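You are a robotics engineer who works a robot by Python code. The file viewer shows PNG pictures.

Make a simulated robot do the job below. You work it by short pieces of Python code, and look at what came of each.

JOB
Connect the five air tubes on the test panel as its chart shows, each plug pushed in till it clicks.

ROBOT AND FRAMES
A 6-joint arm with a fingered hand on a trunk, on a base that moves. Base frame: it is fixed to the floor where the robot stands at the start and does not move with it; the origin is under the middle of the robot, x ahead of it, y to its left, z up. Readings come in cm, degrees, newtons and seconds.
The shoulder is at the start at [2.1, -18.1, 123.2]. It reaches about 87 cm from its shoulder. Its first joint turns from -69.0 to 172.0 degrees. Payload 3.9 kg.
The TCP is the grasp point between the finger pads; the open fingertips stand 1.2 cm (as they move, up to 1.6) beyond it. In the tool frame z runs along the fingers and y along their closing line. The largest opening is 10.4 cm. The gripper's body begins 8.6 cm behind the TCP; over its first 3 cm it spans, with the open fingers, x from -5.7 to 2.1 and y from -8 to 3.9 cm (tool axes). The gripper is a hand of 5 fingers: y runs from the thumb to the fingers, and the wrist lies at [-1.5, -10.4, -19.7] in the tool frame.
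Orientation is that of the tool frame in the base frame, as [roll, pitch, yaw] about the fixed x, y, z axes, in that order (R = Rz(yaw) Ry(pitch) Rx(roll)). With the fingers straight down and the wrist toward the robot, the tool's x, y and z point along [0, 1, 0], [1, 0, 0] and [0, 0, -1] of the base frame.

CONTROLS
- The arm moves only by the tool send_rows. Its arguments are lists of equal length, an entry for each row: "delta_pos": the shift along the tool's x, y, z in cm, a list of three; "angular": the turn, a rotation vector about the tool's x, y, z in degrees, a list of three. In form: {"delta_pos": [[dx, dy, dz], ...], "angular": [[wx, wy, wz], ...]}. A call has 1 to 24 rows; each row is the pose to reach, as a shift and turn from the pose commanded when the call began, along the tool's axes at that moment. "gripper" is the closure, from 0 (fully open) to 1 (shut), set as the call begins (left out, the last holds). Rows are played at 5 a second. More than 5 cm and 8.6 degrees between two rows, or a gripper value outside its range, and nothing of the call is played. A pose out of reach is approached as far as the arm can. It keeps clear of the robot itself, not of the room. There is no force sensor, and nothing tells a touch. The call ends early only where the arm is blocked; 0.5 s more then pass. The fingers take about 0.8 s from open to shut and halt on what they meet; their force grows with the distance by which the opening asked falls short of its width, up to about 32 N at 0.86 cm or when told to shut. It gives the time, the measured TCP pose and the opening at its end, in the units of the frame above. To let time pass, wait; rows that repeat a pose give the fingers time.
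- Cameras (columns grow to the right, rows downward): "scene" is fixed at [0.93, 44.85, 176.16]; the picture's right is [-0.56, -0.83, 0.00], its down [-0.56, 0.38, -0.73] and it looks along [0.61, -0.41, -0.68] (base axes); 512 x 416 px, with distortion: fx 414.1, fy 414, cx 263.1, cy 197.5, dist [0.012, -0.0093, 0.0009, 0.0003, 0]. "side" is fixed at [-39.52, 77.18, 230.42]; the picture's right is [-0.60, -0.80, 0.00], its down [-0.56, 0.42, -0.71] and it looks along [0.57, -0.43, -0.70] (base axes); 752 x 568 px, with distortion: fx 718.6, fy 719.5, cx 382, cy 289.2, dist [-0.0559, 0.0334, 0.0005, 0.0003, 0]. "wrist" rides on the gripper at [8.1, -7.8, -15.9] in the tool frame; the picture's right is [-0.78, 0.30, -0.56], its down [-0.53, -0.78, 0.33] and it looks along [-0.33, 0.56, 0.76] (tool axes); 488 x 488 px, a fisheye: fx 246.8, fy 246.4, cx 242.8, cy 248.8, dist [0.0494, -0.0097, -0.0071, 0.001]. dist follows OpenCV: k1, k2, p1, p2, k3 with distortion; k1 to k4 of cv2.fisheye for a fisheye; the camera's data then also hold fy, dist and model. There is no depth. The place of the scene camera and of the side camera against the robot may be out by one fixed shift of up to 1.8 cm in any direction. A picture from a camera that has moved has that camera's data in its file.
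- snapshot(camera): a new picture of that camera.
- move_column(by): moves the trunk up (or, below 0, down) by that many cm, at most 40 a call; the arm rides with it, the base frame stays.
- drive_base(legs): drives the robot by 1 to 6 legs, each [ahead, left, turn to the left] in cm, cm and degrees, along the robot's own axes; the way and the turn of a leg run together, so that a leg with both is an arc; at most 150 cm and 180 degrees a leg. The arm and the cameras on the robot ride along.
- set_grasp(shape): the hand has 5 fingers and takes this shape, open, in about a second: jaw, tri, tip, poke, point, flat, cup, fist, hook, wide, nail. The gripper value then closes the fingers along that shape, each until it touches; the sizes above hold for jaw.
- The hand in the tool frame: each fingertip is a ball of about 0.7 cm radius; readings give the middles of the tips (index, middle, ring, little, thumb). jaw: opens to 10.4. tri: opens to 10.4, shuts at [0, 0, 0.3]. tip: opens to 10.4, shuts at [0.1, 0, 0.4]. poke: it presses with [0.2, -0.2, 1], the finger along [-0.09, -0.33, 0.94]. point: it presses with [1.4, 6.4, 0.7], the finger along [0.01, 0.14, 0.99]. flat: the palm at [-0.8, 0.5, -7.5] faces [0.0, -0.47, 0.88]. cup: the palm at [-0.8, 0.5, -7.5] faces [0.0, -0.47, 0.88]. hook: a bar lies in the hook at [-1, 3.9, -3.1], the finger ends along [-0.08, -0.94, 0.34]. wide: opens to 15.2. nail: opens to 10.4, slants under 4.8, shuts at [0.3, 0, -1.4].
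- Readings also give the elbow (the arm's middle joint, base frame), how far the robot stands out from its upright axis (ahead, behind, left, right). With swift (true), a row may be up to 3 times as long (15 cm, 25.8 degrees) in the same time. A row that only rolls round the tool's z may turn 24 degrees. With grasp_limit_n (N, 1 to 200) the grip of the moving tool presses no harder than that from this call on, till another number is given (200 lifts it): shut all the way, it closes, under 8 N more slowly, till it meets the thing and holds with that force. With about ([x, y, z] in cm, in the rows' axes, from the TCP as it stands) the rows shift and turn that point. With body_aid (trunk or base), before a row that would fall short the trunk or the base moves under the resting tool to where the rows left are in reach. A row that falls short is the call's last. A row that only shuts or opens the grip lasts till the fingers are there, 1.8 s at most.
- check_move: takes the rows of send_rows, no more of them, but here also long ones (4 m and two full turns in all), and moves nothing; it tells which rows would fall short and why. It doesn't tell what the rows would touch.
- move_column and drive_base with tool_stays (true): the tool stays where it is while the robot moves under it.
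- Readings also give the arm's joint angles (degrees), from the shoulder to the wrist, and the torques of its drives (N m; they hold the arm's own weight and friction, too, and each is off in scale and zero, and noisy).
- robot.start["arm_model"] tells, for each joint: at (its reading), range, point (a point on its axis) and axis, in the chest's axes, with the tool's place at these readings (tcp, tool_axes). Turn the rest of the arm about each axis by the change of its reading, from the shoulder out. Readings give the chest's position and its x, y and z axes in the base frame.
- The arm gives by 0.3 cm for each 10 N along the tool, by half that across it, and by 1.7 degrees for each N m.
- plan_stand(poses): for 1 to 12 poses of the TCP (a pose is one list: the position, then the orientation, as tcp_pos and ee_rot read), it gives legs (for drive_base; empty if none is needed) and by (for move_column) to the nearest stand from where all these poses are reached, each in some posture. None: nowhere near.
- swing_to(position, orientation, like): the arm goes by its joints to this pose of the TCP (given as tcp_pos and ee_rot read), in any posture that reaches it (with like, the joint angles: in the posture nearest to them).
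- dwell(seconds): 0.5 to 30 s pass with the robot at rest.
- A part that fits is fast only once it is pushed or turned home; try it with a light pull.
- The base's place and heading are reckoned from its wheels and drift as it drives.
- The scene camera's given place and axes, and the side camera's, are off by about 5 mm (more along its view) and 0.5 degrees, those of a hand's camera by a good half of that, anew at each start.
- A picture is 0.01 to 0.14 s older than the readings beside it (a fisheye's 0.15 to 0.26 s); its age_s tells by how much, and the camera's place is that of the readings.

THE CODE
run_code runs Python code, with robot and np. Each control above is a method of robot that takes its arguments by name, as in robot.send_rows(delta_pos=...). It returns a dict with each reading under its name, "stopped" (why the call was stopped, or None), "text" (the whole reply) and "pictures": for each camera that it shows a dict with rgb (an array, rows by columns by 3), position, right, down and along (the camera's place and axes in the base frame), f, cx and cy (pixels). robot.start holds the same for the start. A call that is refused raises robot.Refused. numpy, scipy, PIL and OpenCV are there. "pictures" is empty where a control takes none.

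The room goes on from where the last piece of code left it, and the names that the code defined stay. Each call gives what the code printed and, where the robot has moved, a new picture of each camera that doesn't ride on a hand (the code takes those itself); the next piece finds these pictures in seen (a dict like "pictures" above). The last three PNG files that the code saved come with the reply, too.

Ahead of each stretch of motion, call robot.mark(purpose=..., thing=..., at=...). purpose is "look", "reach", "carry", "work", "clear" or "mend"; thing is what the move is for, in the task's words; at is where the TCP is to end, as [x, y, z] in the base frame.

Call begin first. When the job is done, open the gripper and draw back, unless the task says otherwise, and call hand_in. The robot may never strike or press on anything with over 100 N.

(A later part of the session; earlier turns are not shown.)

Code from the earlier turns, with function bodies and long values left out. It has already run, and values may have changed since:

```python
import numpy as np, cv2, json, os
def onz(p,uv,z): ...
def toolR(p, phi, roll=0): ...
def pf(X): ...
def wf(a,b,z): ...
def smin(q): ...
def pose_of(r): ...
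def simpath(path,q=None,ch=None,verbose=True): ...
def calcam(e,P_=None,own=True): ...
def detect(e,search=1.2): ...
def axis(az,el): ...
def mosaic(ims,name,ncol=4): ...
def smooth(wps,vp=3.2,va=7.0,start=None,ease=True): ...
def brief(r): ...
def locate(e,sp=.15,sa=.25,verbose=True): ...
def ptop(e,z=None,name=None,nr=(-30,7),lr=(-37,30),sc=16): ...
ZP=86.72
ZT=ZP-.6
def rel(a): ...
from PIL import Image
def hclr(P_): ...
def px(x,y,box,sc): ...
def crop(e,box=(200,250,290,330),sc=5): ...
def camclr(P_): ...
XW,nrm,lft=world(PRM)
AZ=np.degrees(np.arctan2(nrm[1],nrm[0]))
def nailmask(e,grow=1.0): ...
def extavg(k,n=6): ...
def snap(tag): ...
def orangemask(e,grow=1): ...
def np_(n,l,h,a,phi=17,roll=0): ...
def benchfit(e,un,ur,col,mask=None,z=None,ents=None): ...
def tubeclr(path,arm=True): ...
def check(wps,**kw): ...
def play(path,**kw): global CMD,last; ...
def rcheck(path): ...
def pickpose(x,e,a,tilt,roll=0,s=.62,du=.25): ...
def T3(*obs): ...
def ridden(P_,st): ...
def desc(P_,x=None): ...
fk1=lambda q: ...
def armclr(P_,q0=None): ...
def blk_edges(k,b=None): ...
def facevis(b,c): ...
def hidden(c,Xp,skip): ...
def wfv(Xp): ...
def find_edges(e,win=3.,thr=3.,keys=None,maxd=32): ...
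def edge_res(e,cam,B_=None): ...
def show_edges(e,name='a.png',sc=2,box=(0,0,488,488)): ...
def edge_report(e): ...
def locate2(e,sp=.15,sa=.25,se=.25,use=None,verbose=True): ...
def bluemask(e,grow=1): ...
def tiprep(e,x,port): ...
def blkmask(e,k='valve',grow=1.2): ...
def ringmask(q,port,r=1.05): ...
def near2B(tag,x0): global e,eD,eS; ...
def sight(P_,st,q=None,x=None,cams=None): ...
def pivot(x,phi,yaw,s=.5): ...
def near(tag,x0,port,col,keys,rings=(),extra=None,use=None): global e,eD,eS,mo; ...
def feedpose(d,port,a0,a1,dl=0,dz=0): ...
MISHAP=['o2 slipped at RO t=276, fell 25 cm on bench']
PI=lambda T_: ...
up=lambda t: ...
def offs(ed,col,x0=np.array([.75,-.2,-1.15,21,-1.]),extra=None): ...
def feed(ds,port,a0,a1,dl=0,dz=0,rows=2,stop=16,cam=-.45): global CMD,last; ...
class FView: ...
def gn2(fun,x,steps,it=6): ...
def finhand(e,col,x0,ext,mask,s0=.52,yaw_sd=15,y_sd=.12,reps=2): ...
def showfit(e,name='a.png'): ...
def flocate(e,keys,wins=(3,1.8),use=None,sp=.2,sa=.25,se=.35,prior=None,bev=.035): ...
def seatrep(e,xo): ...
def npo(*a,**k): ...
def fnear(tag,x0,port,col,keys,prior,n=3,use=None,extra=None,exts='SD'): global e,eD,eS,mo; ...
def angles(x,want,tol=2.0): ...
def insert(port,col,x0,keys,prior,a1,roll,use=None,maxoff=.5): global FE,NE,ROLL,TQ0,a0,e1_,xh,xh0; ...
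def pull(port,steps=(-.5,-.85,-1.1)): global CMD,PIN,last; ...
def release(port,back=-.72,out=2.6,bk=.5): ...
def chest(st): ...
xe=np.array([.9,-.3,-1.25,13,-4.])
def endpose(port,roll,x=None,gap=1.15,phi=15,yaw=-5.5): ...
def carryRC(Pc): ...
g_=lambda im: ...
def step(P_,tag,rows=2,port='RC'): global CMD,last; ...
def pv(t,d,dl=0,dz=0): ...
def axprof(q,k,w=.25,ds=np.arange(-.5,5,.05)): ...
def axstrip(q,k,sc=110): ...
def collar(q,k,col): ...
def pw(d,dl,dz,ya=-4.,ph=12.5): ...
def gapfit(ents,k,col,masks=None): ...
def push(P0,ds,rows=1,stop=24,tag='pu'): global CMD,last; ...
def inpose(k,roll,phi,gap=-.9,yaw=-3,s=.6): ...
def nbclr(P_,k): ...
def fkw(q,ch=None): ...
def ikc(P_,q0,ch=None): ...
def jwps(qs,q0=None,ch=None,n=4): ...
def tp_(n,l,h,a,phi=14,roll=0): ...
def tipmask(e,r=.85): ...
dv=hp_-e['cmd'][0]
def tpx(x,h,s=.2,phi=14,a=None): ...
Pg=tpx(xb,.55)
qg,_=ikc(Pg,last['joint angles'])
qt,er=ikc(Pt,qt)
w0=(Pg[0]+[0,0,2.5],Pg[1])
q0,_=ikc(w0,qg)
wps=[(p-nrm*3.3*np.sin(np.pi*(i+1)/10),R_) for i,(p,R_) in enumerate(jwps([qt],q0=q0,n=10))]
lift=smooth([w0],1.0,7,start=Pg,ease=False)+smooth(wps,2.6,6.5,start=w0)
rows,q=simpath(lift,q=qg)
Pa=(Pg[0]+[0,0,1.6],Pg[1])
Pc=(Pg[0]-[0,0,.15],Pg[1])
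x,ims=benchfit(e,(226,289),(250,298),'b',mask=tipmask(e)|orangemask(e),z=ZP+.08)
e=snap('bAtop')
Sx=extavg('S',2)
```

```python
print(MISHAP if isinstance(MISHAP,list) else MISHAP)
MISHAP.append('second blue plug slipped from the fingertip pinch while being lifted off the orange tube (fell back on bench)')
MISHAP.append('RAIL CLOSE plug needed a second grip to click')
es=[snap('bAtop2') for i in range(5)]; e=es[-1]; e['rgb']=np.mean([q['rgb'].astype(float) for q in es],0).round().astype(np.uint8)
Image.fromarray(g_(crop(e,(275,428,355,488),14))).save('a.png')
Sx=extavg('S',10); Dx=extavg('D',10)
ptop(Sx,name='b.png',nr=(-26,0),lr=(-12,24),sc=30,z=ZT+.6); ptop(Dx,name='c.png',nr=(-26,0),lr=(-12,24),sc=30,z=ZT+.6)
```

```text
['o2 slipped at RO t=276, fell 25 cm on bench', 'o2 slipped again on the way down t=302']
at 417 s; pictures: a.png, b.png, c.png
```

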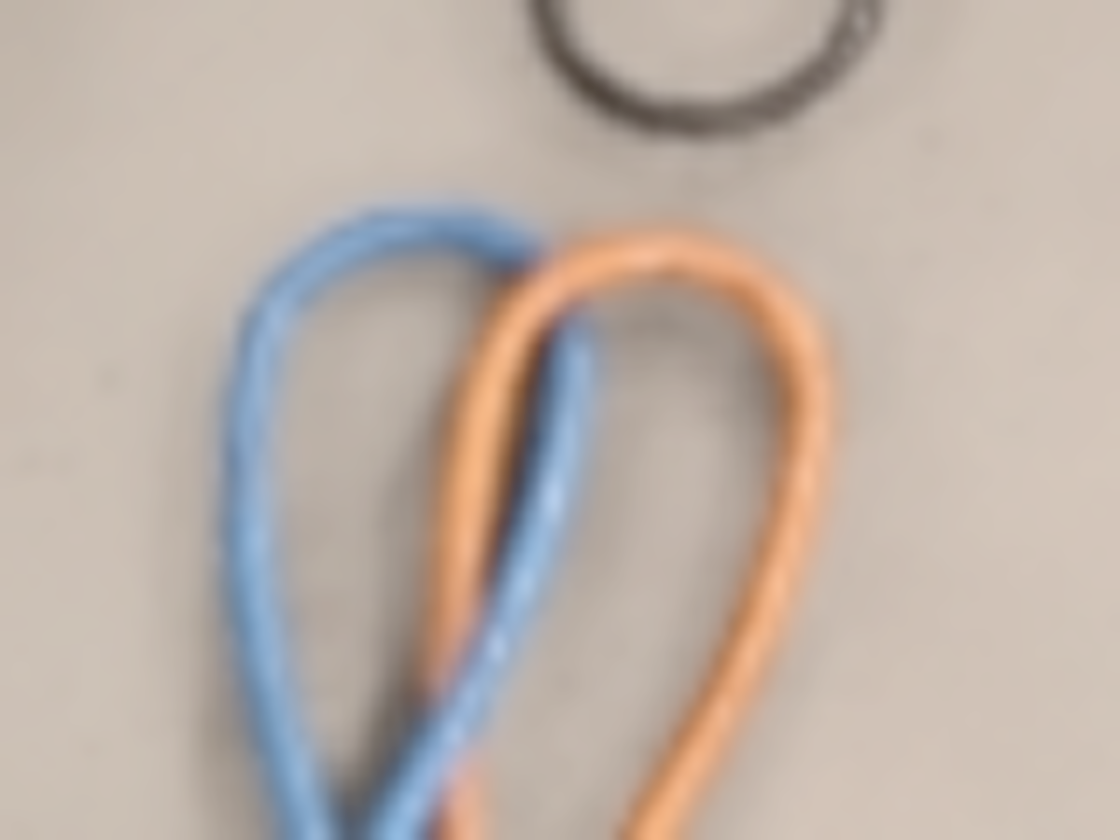

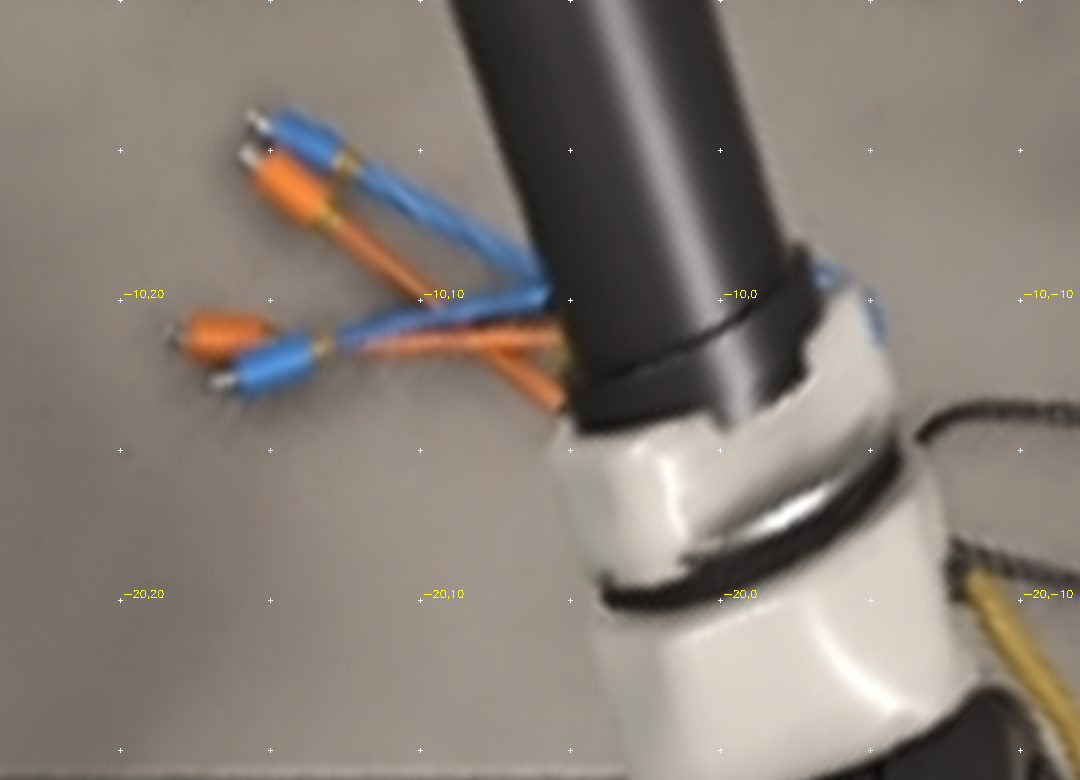

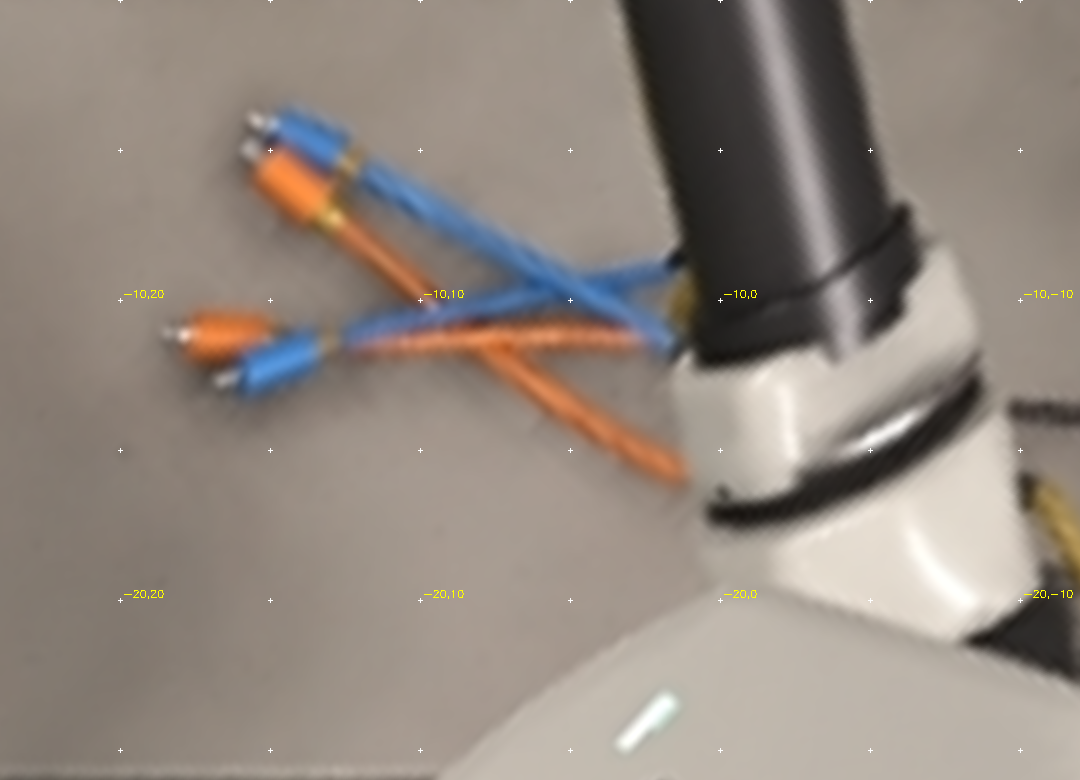

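```python
def fp_(pt,n,l,h,a,phi=16,roll=0):
    R_=toolR(axis(rel(a),0),phi,roll); return wf(n,l,ZT+h)-R_@np.array(pt,float)-dv,R_
dv=np.array([.07,-.15,0.]); TH=[0.05,-3.4,.3]
pre=fp_(TH,-7.6,11.5,4.0,58)
qp,_=ikc(pre,qg); qa,_=ikc((pre[0]+[0,0,3],pre[1]),qp)
wps=[(p-nrm*4.5*np.sin(np.pi*(i+1)/10),R_) for i,(p,R_) in enumerate(jwps([qa],n=10))]+[pre]
path=check(wps,hold=2); rows,q=simpath(path,verbose=False); t=rcheck(path)
print(min(-pf(p+R_@np.array([.3,4.2,-1]))[0] for p,R_ in path if p[2]-ZT>9 and p[2]-ZT<33))
assert rows[:,9].min()>2.5 and rows[:,6].max()<.3 and 'every row' in t and rows[:,11].min()>2 and rows[:,8].min()>2
robot.mark(purpose='mend',thing='blue plug that slipped back beside the orange plug',at=[float(v) for v in pre[0]])
last=robot.set_grasp(shape='nail'); brief(last)
play(path,gripper=.47,grasp_limit_n=200)
e=snap('bApre2'); detect(e,search=2); locate(e); Image.fromarray(g_(cv2.resize(e['rgb'],None,fx=2,fy=2,interpolation=cv2.INTER_CUBIC))).save('a.png'); print(last['fingertips'])
ptop(e,name='b.png',nr=(-20,3),lr=(-2,24),sc=36,z=ZT+.5)
```

```text
q_end [ -1.  42.  89.  15. -59.  72.] err 0.00 armclr 12.0 handclr 2.3 smin 4.2 maxstep 6 margin 11
rows 18 cam ('knob', np.float64(8.72))
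cam ('knob', np.float64(8.72)) tubes {'o1': (13.7, 8, 19), 'b1': (16.2, 12, 19)}
check: every row is in reach | fingertips at the last pose, as now bent (base frame): [[61.0, 24.8, 90.2], [58.9, 22.4, 95.9], [58.0, 20.8, 96.0], [57.4, 19.8, 96.2], [60.1, 24.6, 90.3]]
1.5322494855761093
t 418.1 stop None tcp [ 58.29  15.62 127.28] err(n,l,z) [ 0.14  0.03 -0.02] rot err [ 0.14 -0.07  0.12] gap 9.58 tips [-0.03, 5.37, 0.45] [-0.04, -5.44, 0.32]
   q [21.4, 41.1, 0.0, 102.6, -48.7, -104.5, 109.7] tq [10.51, 10.55, 0.91, 4.79, -0.91, 0.48, 0.09]
t 422.0 stop None tcp [60.27 24.49 90.37] err(n,l,z) [ 0.04 -0.04  0.  ] rot err [ 0.09 -0.04 -0.29] gap 5.5 tips [-0.07, 3.5, -0.77] [0.01, -3.53, -1.04]
   q [-0.8, 42.4, 0.0, 89.9, 14.2, -59.2, 72.5] tq [7.49, 12.82, 0.58, 5.73, -1.3, 0.34, 0.16]
locate ['P', '1A', '1B', 'OUT'] res px 0.16 corr [-0.01 -0.03 -0.01 -0.13 -0.    0.07] hand-cmd(n,l,z) [ 0.04 -0.1   0.  ] [-0.04 -0.05 -0.21]
[[-0.07, 3.5, -0.77], [-0.94, -0.39, -4.74], [-2.5, -0.67, -5.56], [-3.65, -0.82, -6.16], [0.01, -3.53, -1.04]]
at 422 s; pictures: scene, side, a.png, b.png
```

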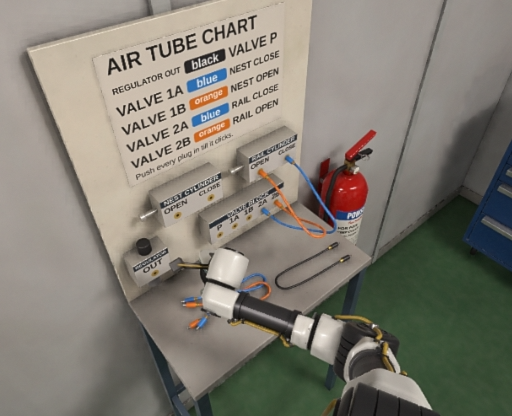

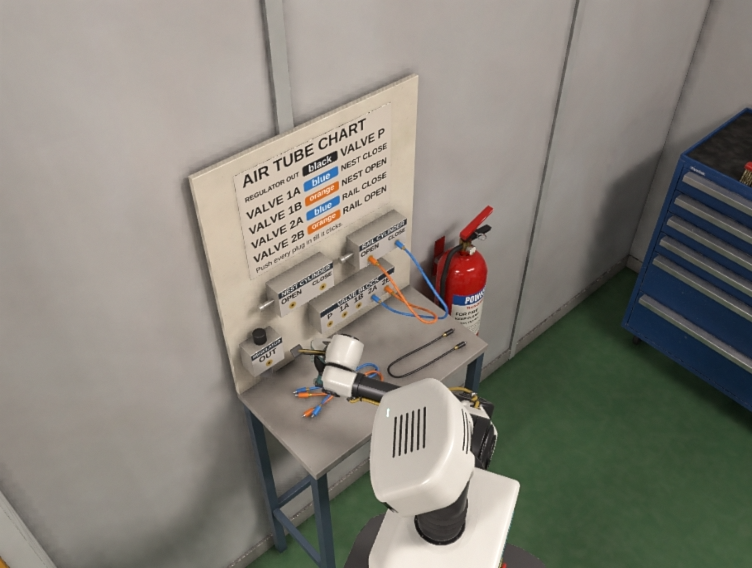

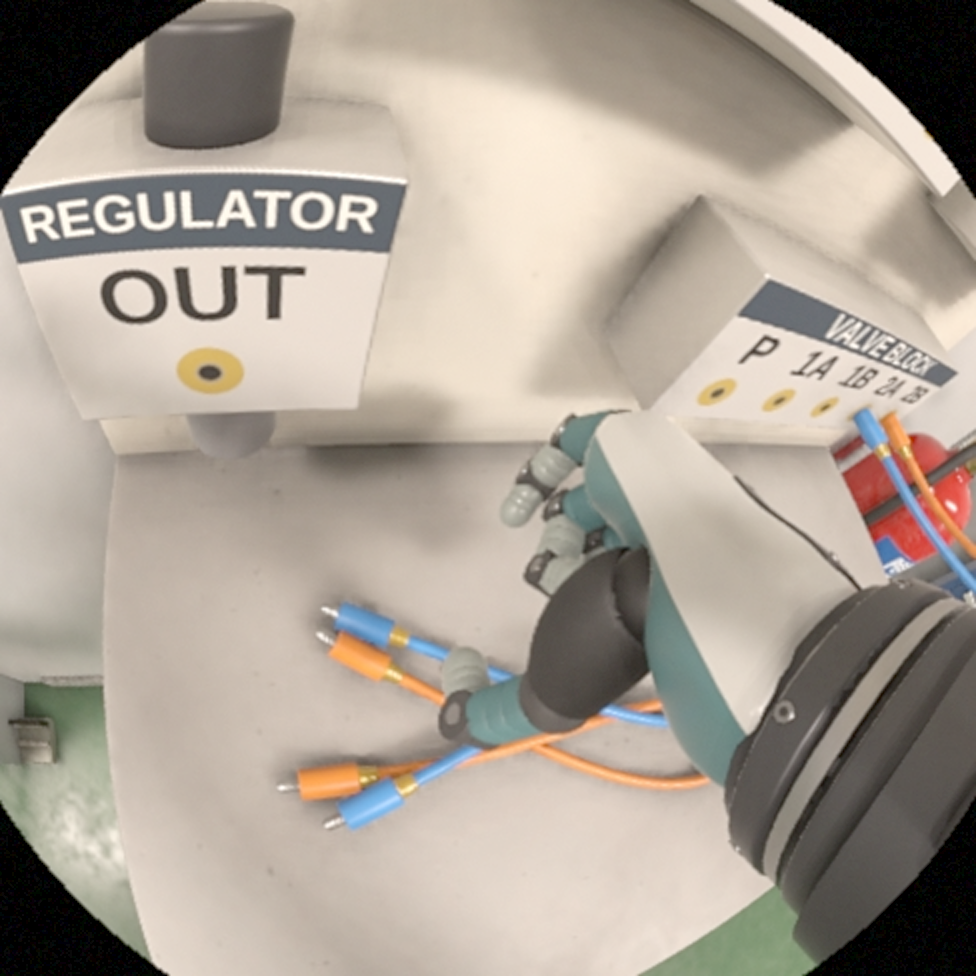

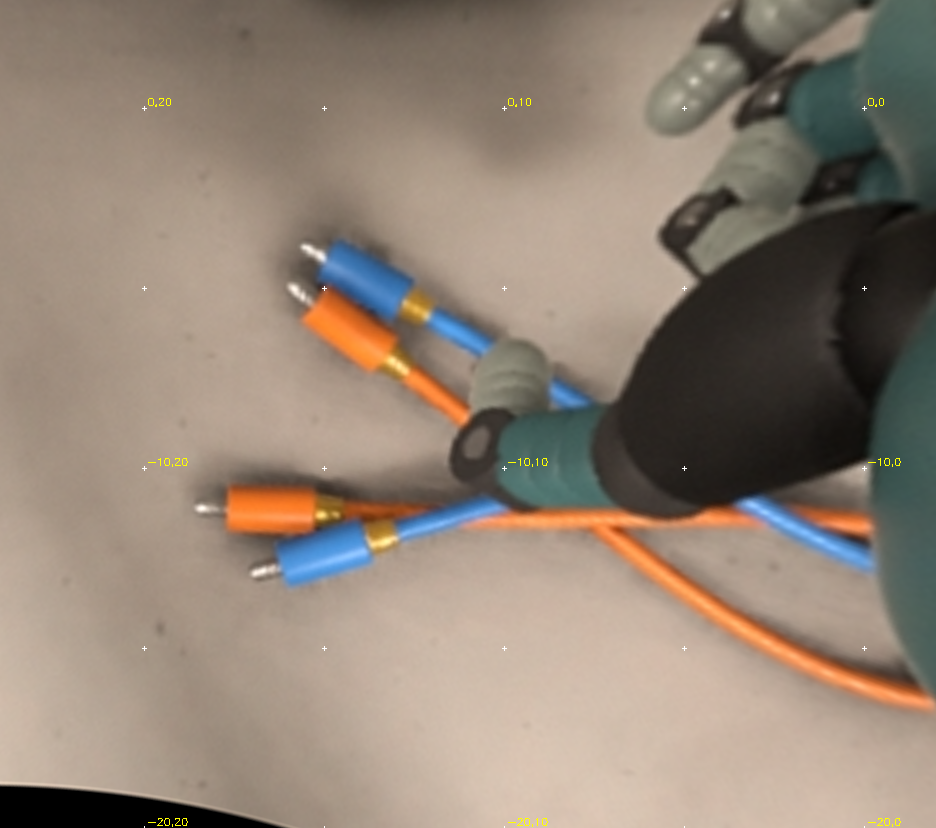

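```python
dv=np.array([.05,-.1,0.]); IX=[0.05,4.45,.38]
A0=fp_(IX,-7.2,11.45,2.6,58,15,12); A1=fp_(IX,-7.2,11.45,.85,58,15,12); A2=fp_(IX,-3.9,9.4,.85,54,15,12)
p1=smooth([A0],2.6,6,ease=False)+[A0]; rows,q=simpath(p1); assert rows[:,9].min()>2.5
robot.mark(purpose='work',thing='blue plug, drawn aside from the orange plug',at=[float(v) for v in A2[0]])
play(p1,gripper=.27); print(last['fingertips'])
tp=np.array(last['fingertips']); IX=tp[0].copy()
A1=fp_(IX,-7.2,11.45,.85,58,15,12); A2=fp_(IX,-3.9,9.4,.85,54,15,12); print('thumb h',(A1[0]+A1[1]@tp[4])[2]-ZT,'index now',pf(pose_of(last)[0]+pose_of(last)[1]@IX)-[0,0,ZT])
assert (A1[0]+A1[1]@tp[4])[2]-ZT>2.1 and IX[2]>0
A3=(A2[0]+[0,0,2.2],A2[1]); pre=np_(-1.7,11.0,3.9,47,18); pre=(pre[0]-dv,pre[1])
p2=smooth([A1],.9,6,ease=False)+smooth([A2],.9,6,start=A1,ease=False)+[A2]+smooth([A3],1.2,6,start=A2,ease=False); rows,q=simpath(p2); play(p2)
p3=smooth([pre],2,6,ease=False)+[pre]*2; rows,q=simpath(p3); print(min(camclr(p)[1] for p in p3)); assert rows[:,8].min()>.5
robot.mark(purpose='reach',thing='plug of the blue tube that lies on the second orange tube',at=[float(v) for v in pre[0]])
play(p3,gripper=.78)
e=snap('bApre3'); detect(e,search=2); locate(e); Image.fromarray(g_(cv2.resize(e['rgb'],None,fx=2,fy=2,interpolation=cv2.INTER_CUBIC))).save('a.png')
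ptop(e,name='b.png',nr=(-20,4),lr=(-2,24),sc=36,z=ZT+.5)
```

```text
q_end [ -5.  44. 100.  25. -70.  75.] err 0.00 armclr 12.8 handclr 4.5 smin 7.2 maxstep 4 margin 44
t 423.2 stop None tcp [53.74 27.83 89.99] err(n,l,z) [0.   0.01 0.02] rot err [-0.02 -0.11 -0.13] gap 7.66 tips [0.05, 4.54, 0.41] [0.0, -4.6, 0.27]
   q [-5.5, 44.1, 0.0, 100.9, 24.5, -71.1, 76.0] tq [7.2, 12.07, 0.75, 5.18, -1.08, 0.29, 0.04]
[[0.05, 4.54, 0.41], [-0.94, -0.39, -4.74], [-2.5, -0.67, -5.56], [-3.65, -0.82, -6.16], [0.0, -4.6, 0.27]]
thumb h 2.844512145908169 index now [-7.05 11.4   2.56]
q_end [  2.  43.  92.  25. -71.  73.] err 0.00 armclr 11.1 handclr 2.8 smin 7.6 maxstep 2 margin 44
t 425.5 stop None tcp [57.44 26.44 90.64] err(n,l,z) [ 0.15 -0.    0.17] rot err [ 0.11 -0.08 -0.  ] gap 7.38 tips [0.05, 4.54, 0.41] [0.0, -4.6, 0.27]
   q [1.5, 43.2, 0.0, 93.1, 24.7, -71.9, 73.9] tq [8.14, 12.65, 0.72, 5.42, -1.11, 0.26, 0.12]
q_end [ 10.  33.  77.   3. -60.  77.] err 0.00 armclr 9.3 handclr 2.4 smin 8.4 maxstep 6 margin 46
4.23
t 427.1 stop None tcp [63.38 26.39 88.54] err(n,l,z) [0.11 0.03 0.01] rot err [-0.06 -0.08 -0.12] gap 2.03 tips [0.29, 1.34, -1.66] [0.18, -1.64, -1.53]
   q [10.0, 32.7, 0.0, 78.2, 2.3, -60.7, 77.7] tq [10.02, 10.26, 0.77, 6.37, -1.27, 0.37, 0.09]
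locate ['P', '1A', 'OUT'] res px 0.06 corr [-0.07 -0.11 -0.   -0.04  0.03 -0.09] hand-cmd(n,l,z) [ 0.01 -0.08  0.01] [-0.1  -0.05 -0.2 ]
at 427 s; pictures: scene, side, a.png, b.png
```

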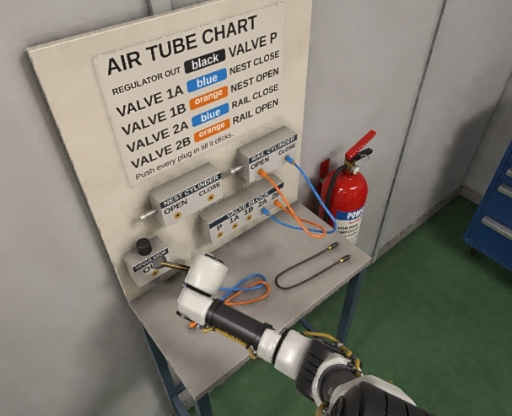

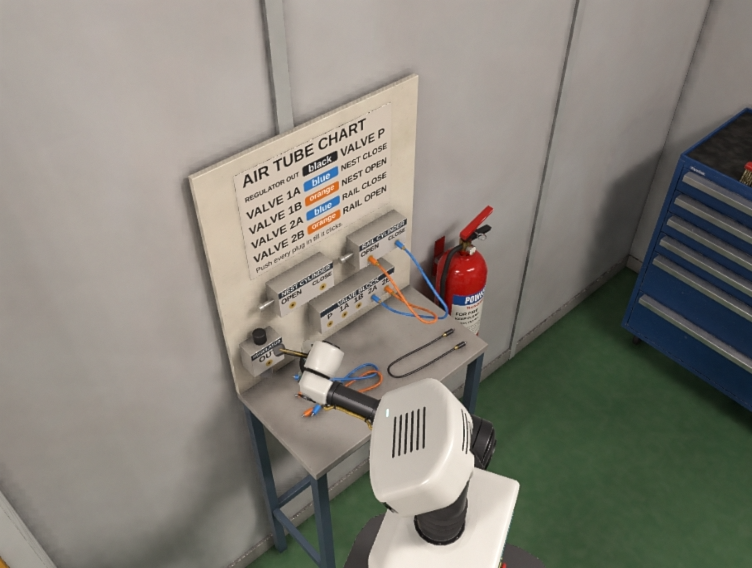

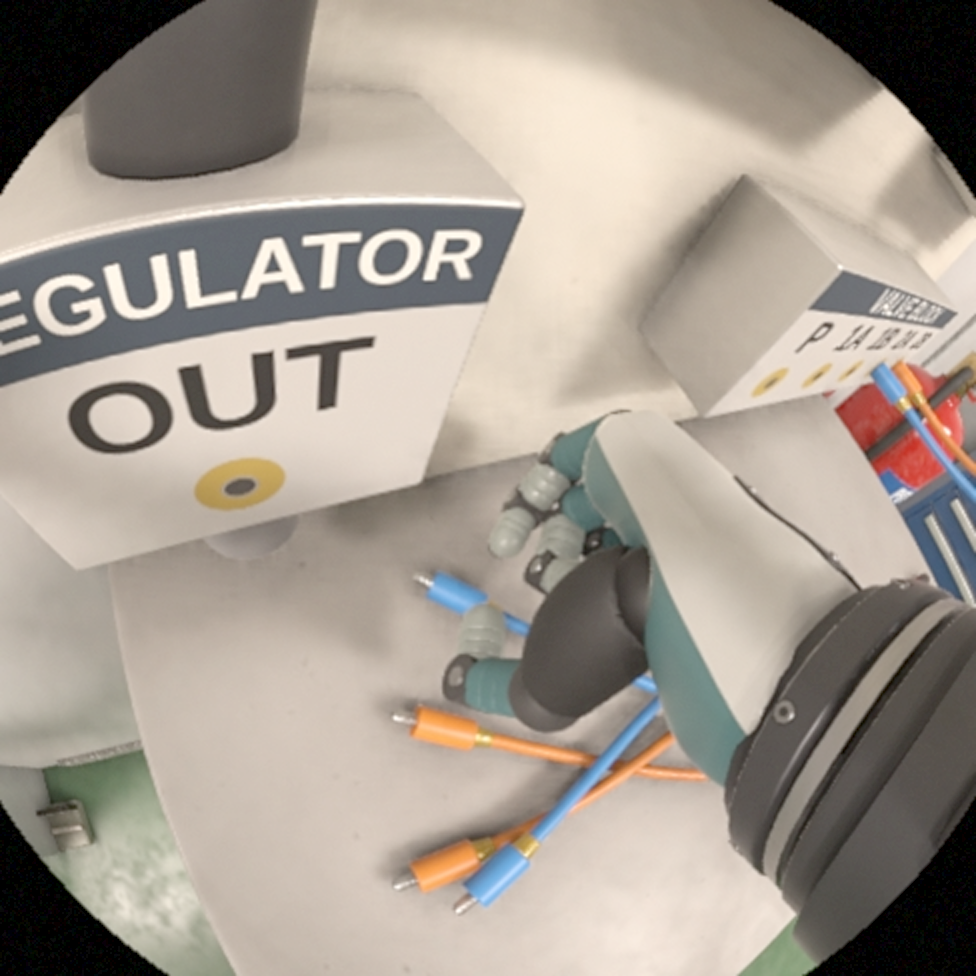

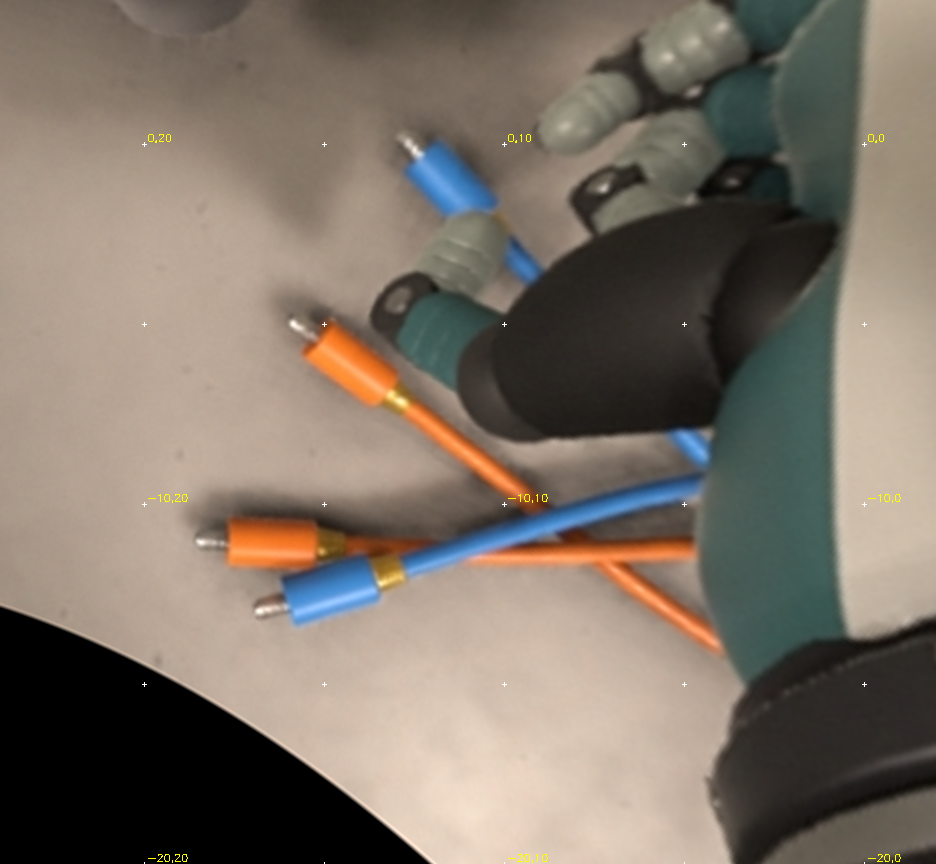

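```python
x,ims=benchfit(e,(216,292),(240,302),'b',mask=nailmask(e),z=ZP+.05); tq0=e['tq']; xb=x
Pg=pickpose(x,e,x[3]-AZ,18,roll=-1.5,s=.5,du=ZT+.52-x[2]); Pa=(Pg[0]+[0,0,1.5],Pg[1]); print(camclr(Pg)); hclr(Pg)
assert camclr(Pg)[1]>.5
play(smooth([Pa],1.2,4,ease=False)+smooth([Pg],.7,5,start=Pa,ease=False)+[Pg]*2,gripper=.745)
e=snap('bAseat2'); detect(e,search=2); locate(e)
x,ims2=benchfit(e,(228,280),(256,292),'b',mask=nailmask(e),z=ZP+.05); seatrep(e,x); mosaic(ims+ims2,'b.png')
Image.fromarray(g_(crop(e,(180,240,320,400),6))).save('a.png')
```

```text
plug n,l,h [-1.11 11.43  0.68] dir 43.8 el 2.3
('reg', np.float64(3.42))
table 11 -0.21 [-4.53 14.13 86.91]
t 428.8 stop None tcp [63.56 26.43 85.37] err(n,l,z) [ 0.09 -0.05  0.25] rot err [0.23 0.03 0.19] gap 2.72 tips [0.19, 2.12, -1.38] [0.14, -2.09, -1.59]
   q [11.9, 28.8, 0.0, 70.5, -4.4, -55.4, 81.2] tq [9.27, 9.37, 0.97, 5.45, -0.84, 0.1, 0.03]
locate ['P', '1A', 'OUT'] res px 0.03 corr [ 0.02 -0.02 -0.08 -0.16 -0.   -0.17] hand-cmd(n,l,z) [ 0.08 -0.13  0.19] [0.07 0.02 0.02]
plug n,l,h [-1.29 11.55  0.66] dir 40.4 el -8.6
tips h [0.61 0.7 ] F 1.9 plug ahead 0.55 left 0.40 up 0.00 yaw diff 3.7
at 429 s; pictures: scene, side, b.png, a.png
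```

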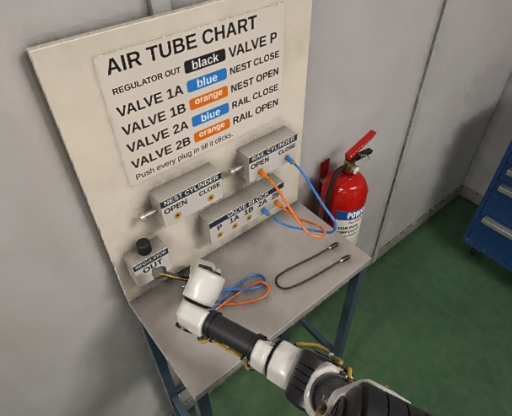

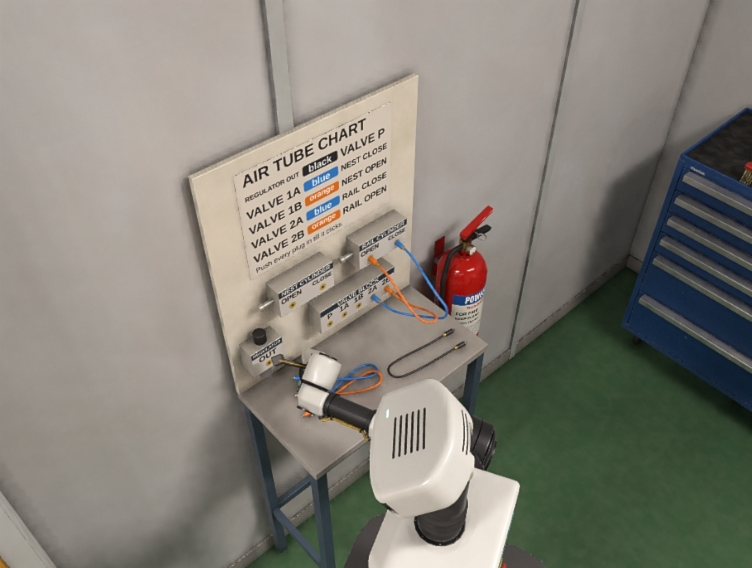

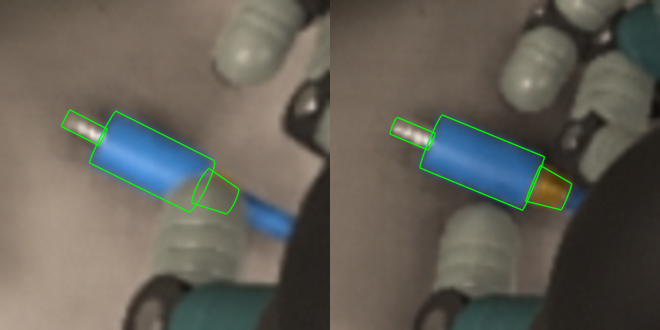

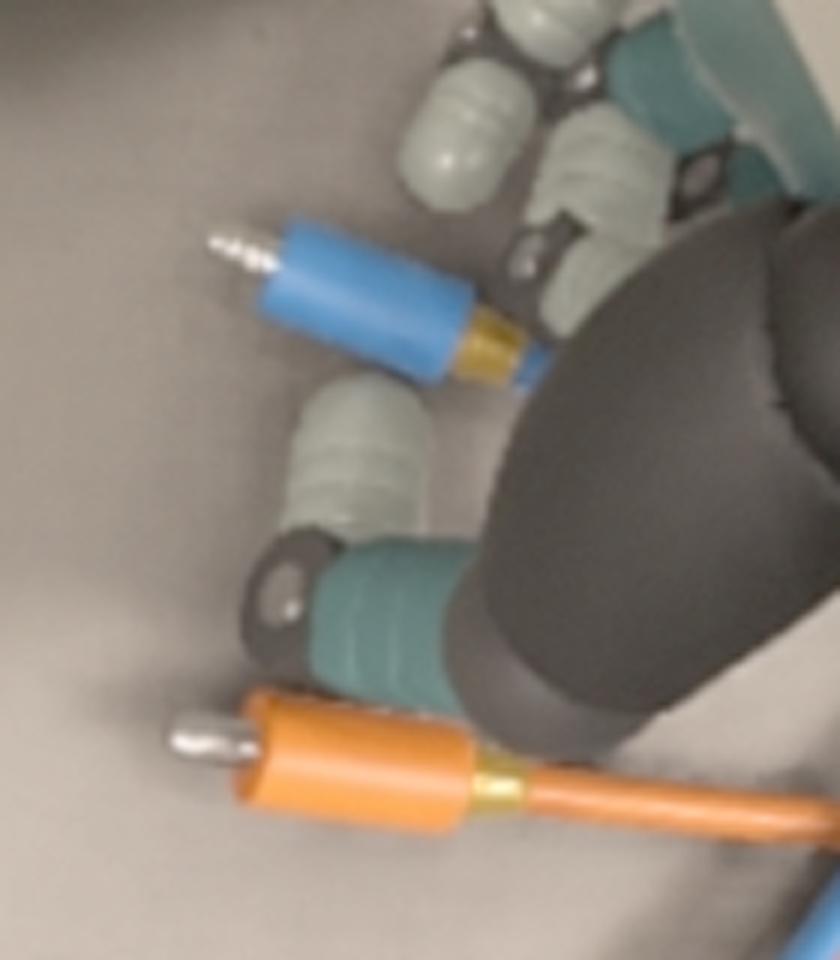

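```python
Pc=(Pg[0]-[0,0,.12]+.15*Pg[1]@np.array([0,-1,0]),Pg[1])
qg=np.array(last['joint angles']); w0=(Pc[0]+[0,0,2.3]-.4*nrm,Pc[1]); q0,_=ikc(w0,qg)
Pt=np_(-7.5,1,42.5,-22,58,-26); qt,er=ikc(Pt,qt); print(qt.round(0),er)
wps=[(p-nrm*6.0*np.sin(np.pi*(i+1)/10),R_) for i,(p,R_) in enumerate(jwps([qt],q0=q0,n=10))]
lift=smooth([w0],1.0,7,start=Pc,ease=False)+smooth(wps,2.6,6.5,start=w0)
rows,q=simpath(lift,q=qg); print(len(lift),min((camclr(p) for p in lift),key=lambda c:c[1]),tubeclr(lift,arm=False))
for i in range(0,len(lift),3): print(i,desc(lift[i],xe),rows[i,:6].round(0),rows[i,7:12].round(1))
play([Pc]*7,gripper=1.0,grasp_limit_n=5)
e=snap('bAclose2'); xg,ims=offs(e,'b',x0=np.array([.8,-.25,-1.25,20,-2.])); mosaic(list(ims) if isinstance(ims,list) else [ims],'a.png')
```

```text
[  25.   42.    0.   98.  -46. -104.  110.] 3.7797306054050925e-14
q_end [  25.   42.   98.  -46. -104.  110.] err 0.00 armclr 9.7 handclr 0.4 smin 6.1 maxstep 4 margin 11
22 ('reg', np.float64(3.66)) {'o1': (13.8, 12, 17), 'b1': (16.9, 7, 19)}
0 [-1.4 11.9  1.1 48.2  4.9 -1.8] [ 12.  29.  71.  -4. -56.  81.] [ 9.7  0.4  9.1  0.4 51.9]
3 [-1.8 11.7  3.2 47.6  4.8 -2.4] [ 10.  30.  76.  -4. -60.  82.] [10.2  2.5  9.6  1.3 53.5]
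6 [-3.   9.6  9.5 41.7  4.5 -9.3] [  6.  34.  88. -10. -70.  90.] [12.1  1.9  9.3  3.9 44.6]
9 [ -4.3   7.4  16.5  34.6   6.6 -16.9] [  4.  38.  97. -15. -81.  97.] [14.1  2.8  7.7  3.5 33.7]
12 [ -5.2   5.4  23.5  27.3  11.2 -23.8] [  5.  42. 103. -21. -91. 102.] [15.5  4.3  6.5  3.  24.2]
15 [ -5.7   3.6  30.7  19.7  18.4 -30. ] [ 10.  43. 104. -28. -98. 105.] [15.6  5.9  6.1  2.7 16.7]
18 [ -6.1   2.   38.   11.7  28.6 -34.9] [  18.   43.  102.  -38. -103.  107.] [14.4  6.9  6.7  3.7 12.4]
21 [ -6.7   1.   42.7   5.7  37.1 -37.1] [  25.   42.   98.  -46. -104.  110.] [13.9  9.7  7.5  1.1 10.8]
t 430.7 stop None tcp [63.45 26.7  85.15] err(n,l,z) [0.11 0.12 0.15] rot err [ 0.19 -0.18  0.13] gap 0.86 tips [0.36, 0.72, -1.45] [0.26, -1.66, -1.55]
   q [11.7, 28.6, 0.0, 70.6, -4.8, -55.3, 81.5] tq [8.14, 9.12, 0.85, 5.14, -0.95, 0.12, 0.04]
bAclose2 C [ 0.7  -0.42 -1.37] phi 30.2 yaw 1.2 s 0.40 off [ 0.04  0.04 -0.07] tip [ 2.51 -0.38 -0.32] rms 0.95
bAclose2 C [ 0.66 -0.42 -1.38] phi 34.4 yaw 3.2 s 0.36 off [ 0.05  0.03 -0.08] tip [ 2.39 -0.31 -0.19] rms 0.95
at 431 s; pictures: scene, side, a.png
```

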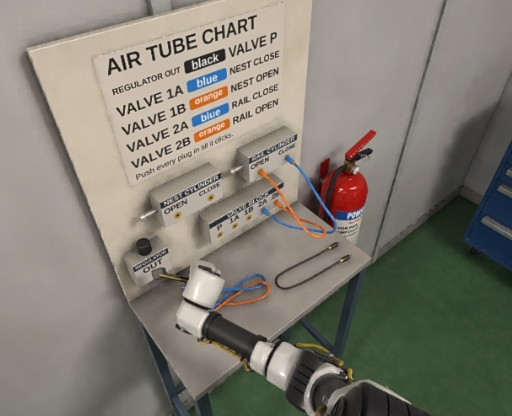

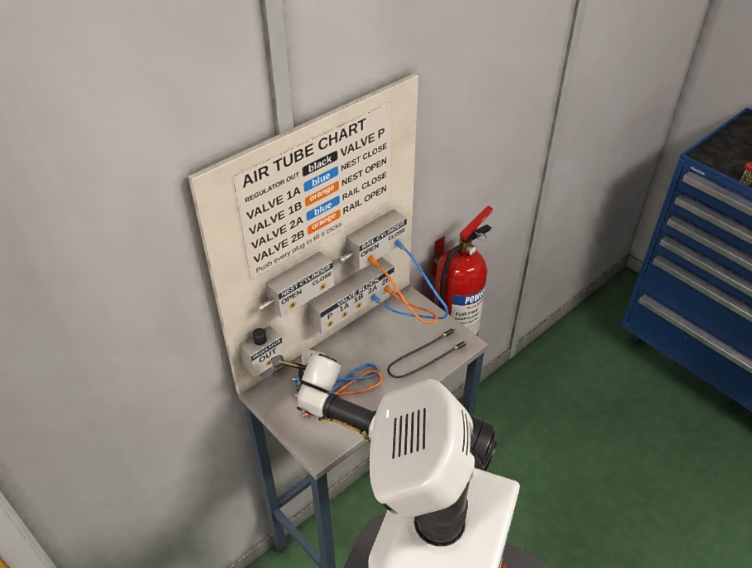

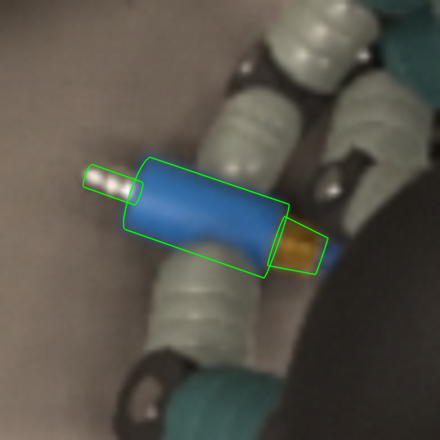

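```python
robot.mark(purpose='carry',thing='blue tube, lifted clear of the second orange tube',at=[float(v) for v in lift[-1][0]])
play(lift,gripper=1.0,grasp_limit_n=20)
e=snap('bAtop3'); Sx=extavg('S',1); Dx=extavg('D',1)
Image.fromarray(g_(cv2.resize(e['rgb'],None,fx=2,fy=2,interpolation=cv2.INTER_CUBIC))).save('a.png')
Image.fromarray(crop(Sx,(130,120,390,380),4)).save('b.png'); Image.fromarray(crop(Dx,(230,220,490,480),4)).save('c.png')
```

```text
t 435.6 stop None tcp [ 59.4   14.8  127.74] err(n,l,z) [-0.02 -0.02  0.04] rot err [ 0.09 -0.01 -0.04] gap 0.63 tips [0.41, 0.76, -1.32] [0.26, -1.41, -1.6]
   q [24.9, 41.7, 0.0, 99.5, -46.2, -104.8, 109.1] tq [10.62, 9.89, 0.72, 4.44, -0.96, 0.51, 0.15]
at 436 s; pictures: scene, side, a.png, b.png, c.png
```

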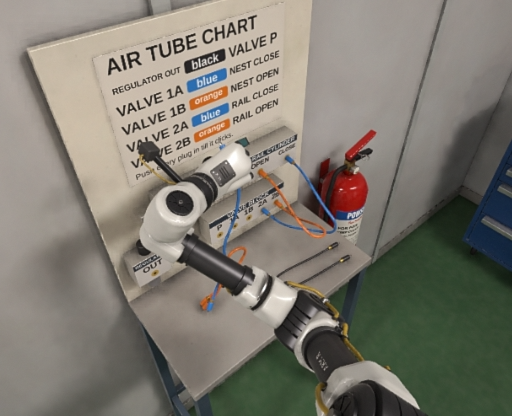

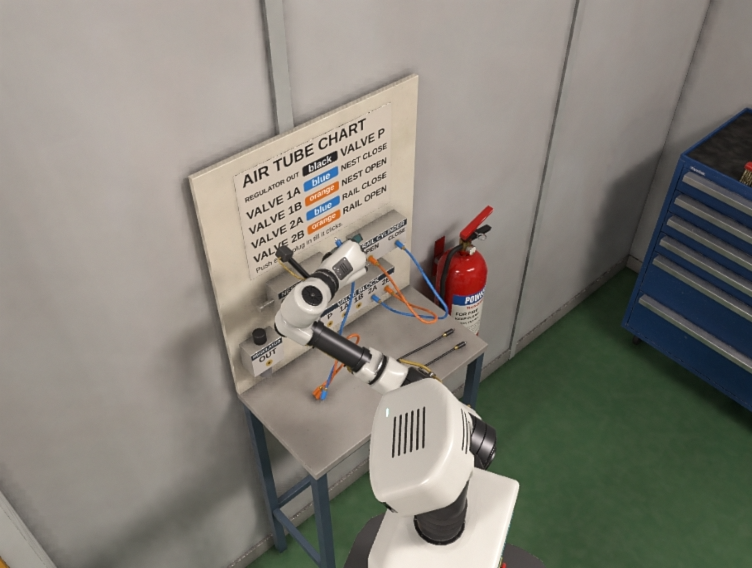

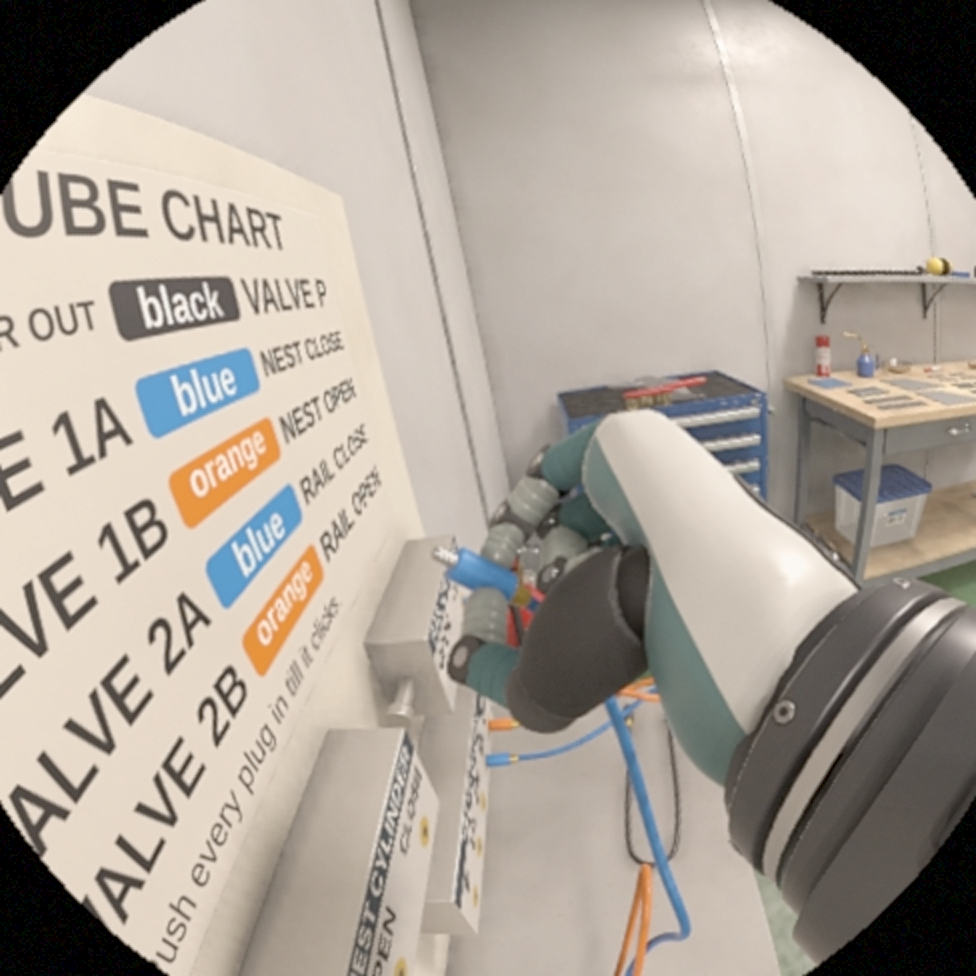

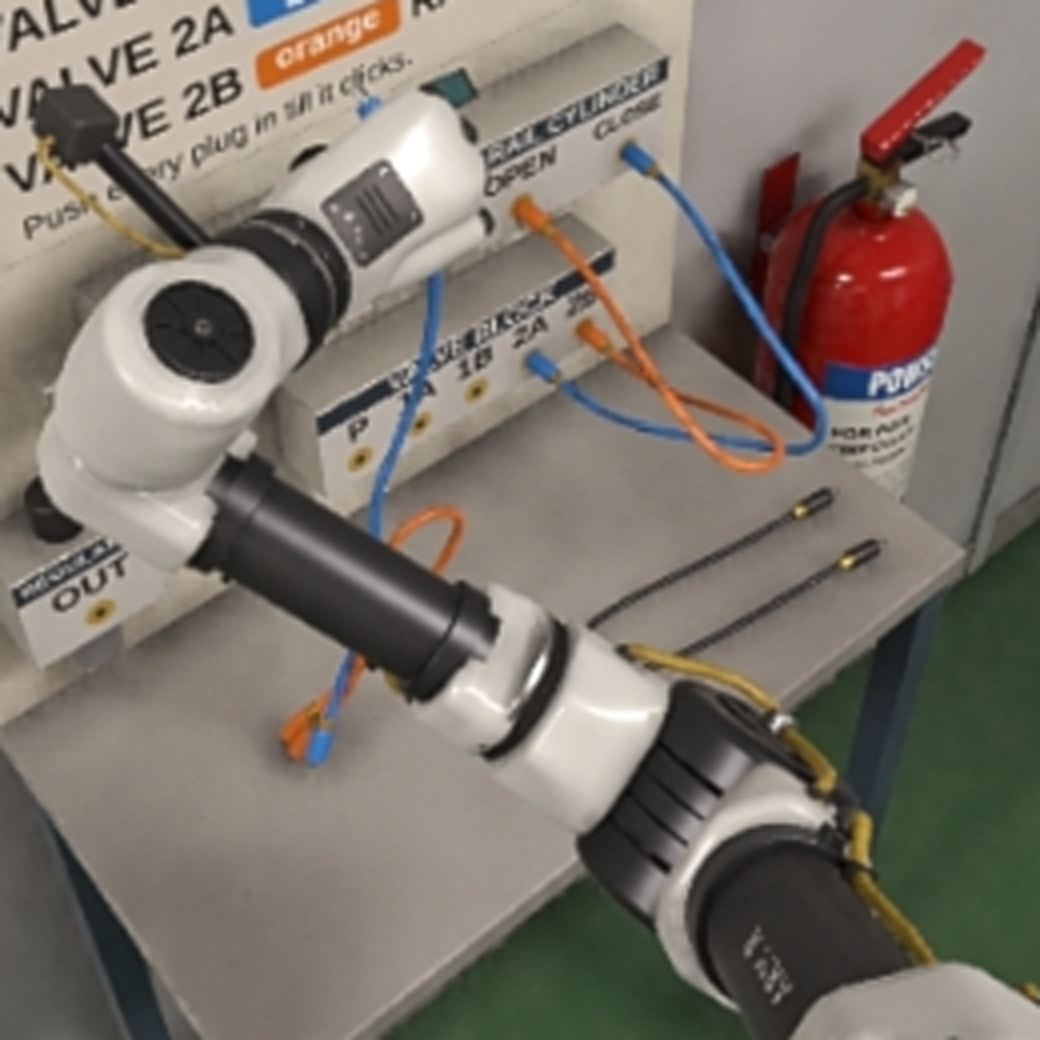

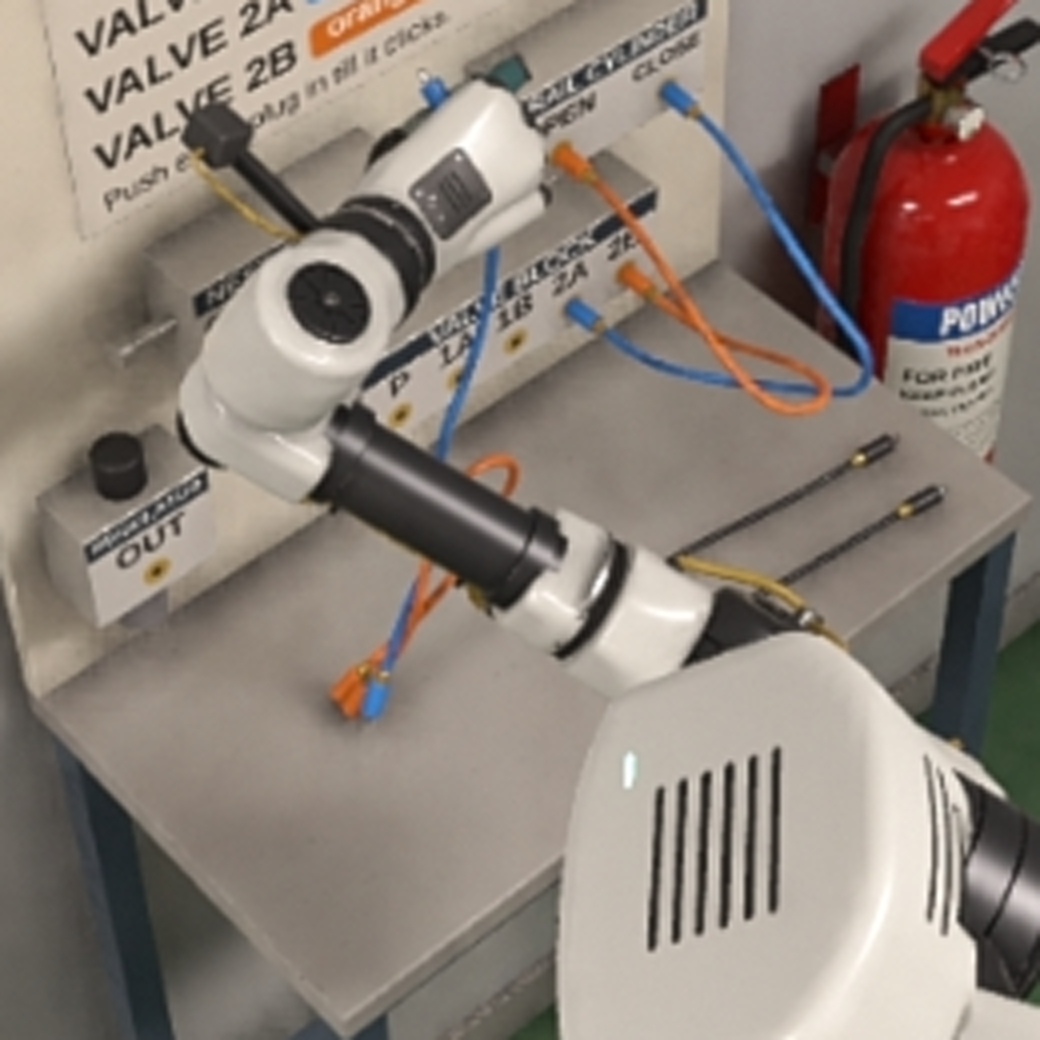

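```python
e['rings']={}
print('orange apex',T3((e,(321.5,433)),(Sx,px(455,512,(130,120),4))))
print('plugs on bench',[ (pf(np.ravel(onz(calcam(Sx),px(*u,(130,120),4),ZT+z)))-[0,0,ZT]).round(1) for u,z in (((296,755),.2),((318,762),.2),((318,762),2))])
def ray(q,uv,hs): return [(pf(np.ravel(onz(calcam(q),np.array(uv,float),ZT+h)))-[0,0,ZT]).round(1).tolist() for h in hs]
print('blue bend wrist ray',ray(e,(343,466),(14,17,20,23)))
print('S rays',ray(Sx,px(375,510,(130,120),4),(14,17,20,23)))
print('blue leg',ray(e,(315,484),(6,9,12,15)),ray(Sx,px(350,665,(130,120),4),(3,6,9,12)))
for top in ((-7,-3,47,-25,65,-30),(-7,-5,46,-30,65,-30),(-6,-2,50,-25,72,-30),(-6,2,52,-20,75,-30),(-6,-7,48,-35,70,-35),(-6,6,54,-20,78,-30)):
    P_=np_(*top); q,er=ikc(P_,qt); print(top,q.round(0),round(er,2),smin(q[None]).round(1),camclr(P_))
Image.fromarray(np.hstack([crop(Sx,(190,235,260,320),9),crop(Dx,(302,325,372,410),9)])).save('a.png'); Image.fromarray(g_(crop(e,(290,420,360,488),12))).save('b.png')
```

```text
orange apex (array([-12.7,   1.8,  19.2]), [array([-0. , -0.3]), array([-0.1,  0.1])])
plugs on bench [array([-8.9, 12.2,  0.2]), array([-10.2,  11.5,   0.2]), array([-11.2,  12. ,   2. ])]
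Traceback (most recent call last):
  File "code306", line 5, in <module>
    print('blue bend wrist ray',ray(e,(343,466),(14,17,20,23)))
                                ~~~^^^^^^^^^^^^^^^^^^^^^^^^^^^
  File "code306", line 4, in ray
    def ray(q,uv,hs): return [(pf(np.ravel(onz(calcam(q),np.array(uv,float),ZT+h)))-[0,0,ZT]).round(1).tolist() for h in hs]
                                           ~~~^^^^^^^^^^^^^^^^^^^^^^^^^^^^^^^^^^^
  File "code2", line 39, in onz
    def onz(p,uv,z): return onplane(p,uv,[0,0,1],z)
                            ~~~~~~~^^^^^^^^^^^^^^^^
  File "code2", line 38, in onplane
    d=ray(p,uv); n=np.array(n,float); t=(c-n@p['position'])/(n@d); return p['position']+t*d
TypeError: ray() missing 1 required positional argument: 'hs'
at 436 s; pictures: none, as the robot has not moved
```

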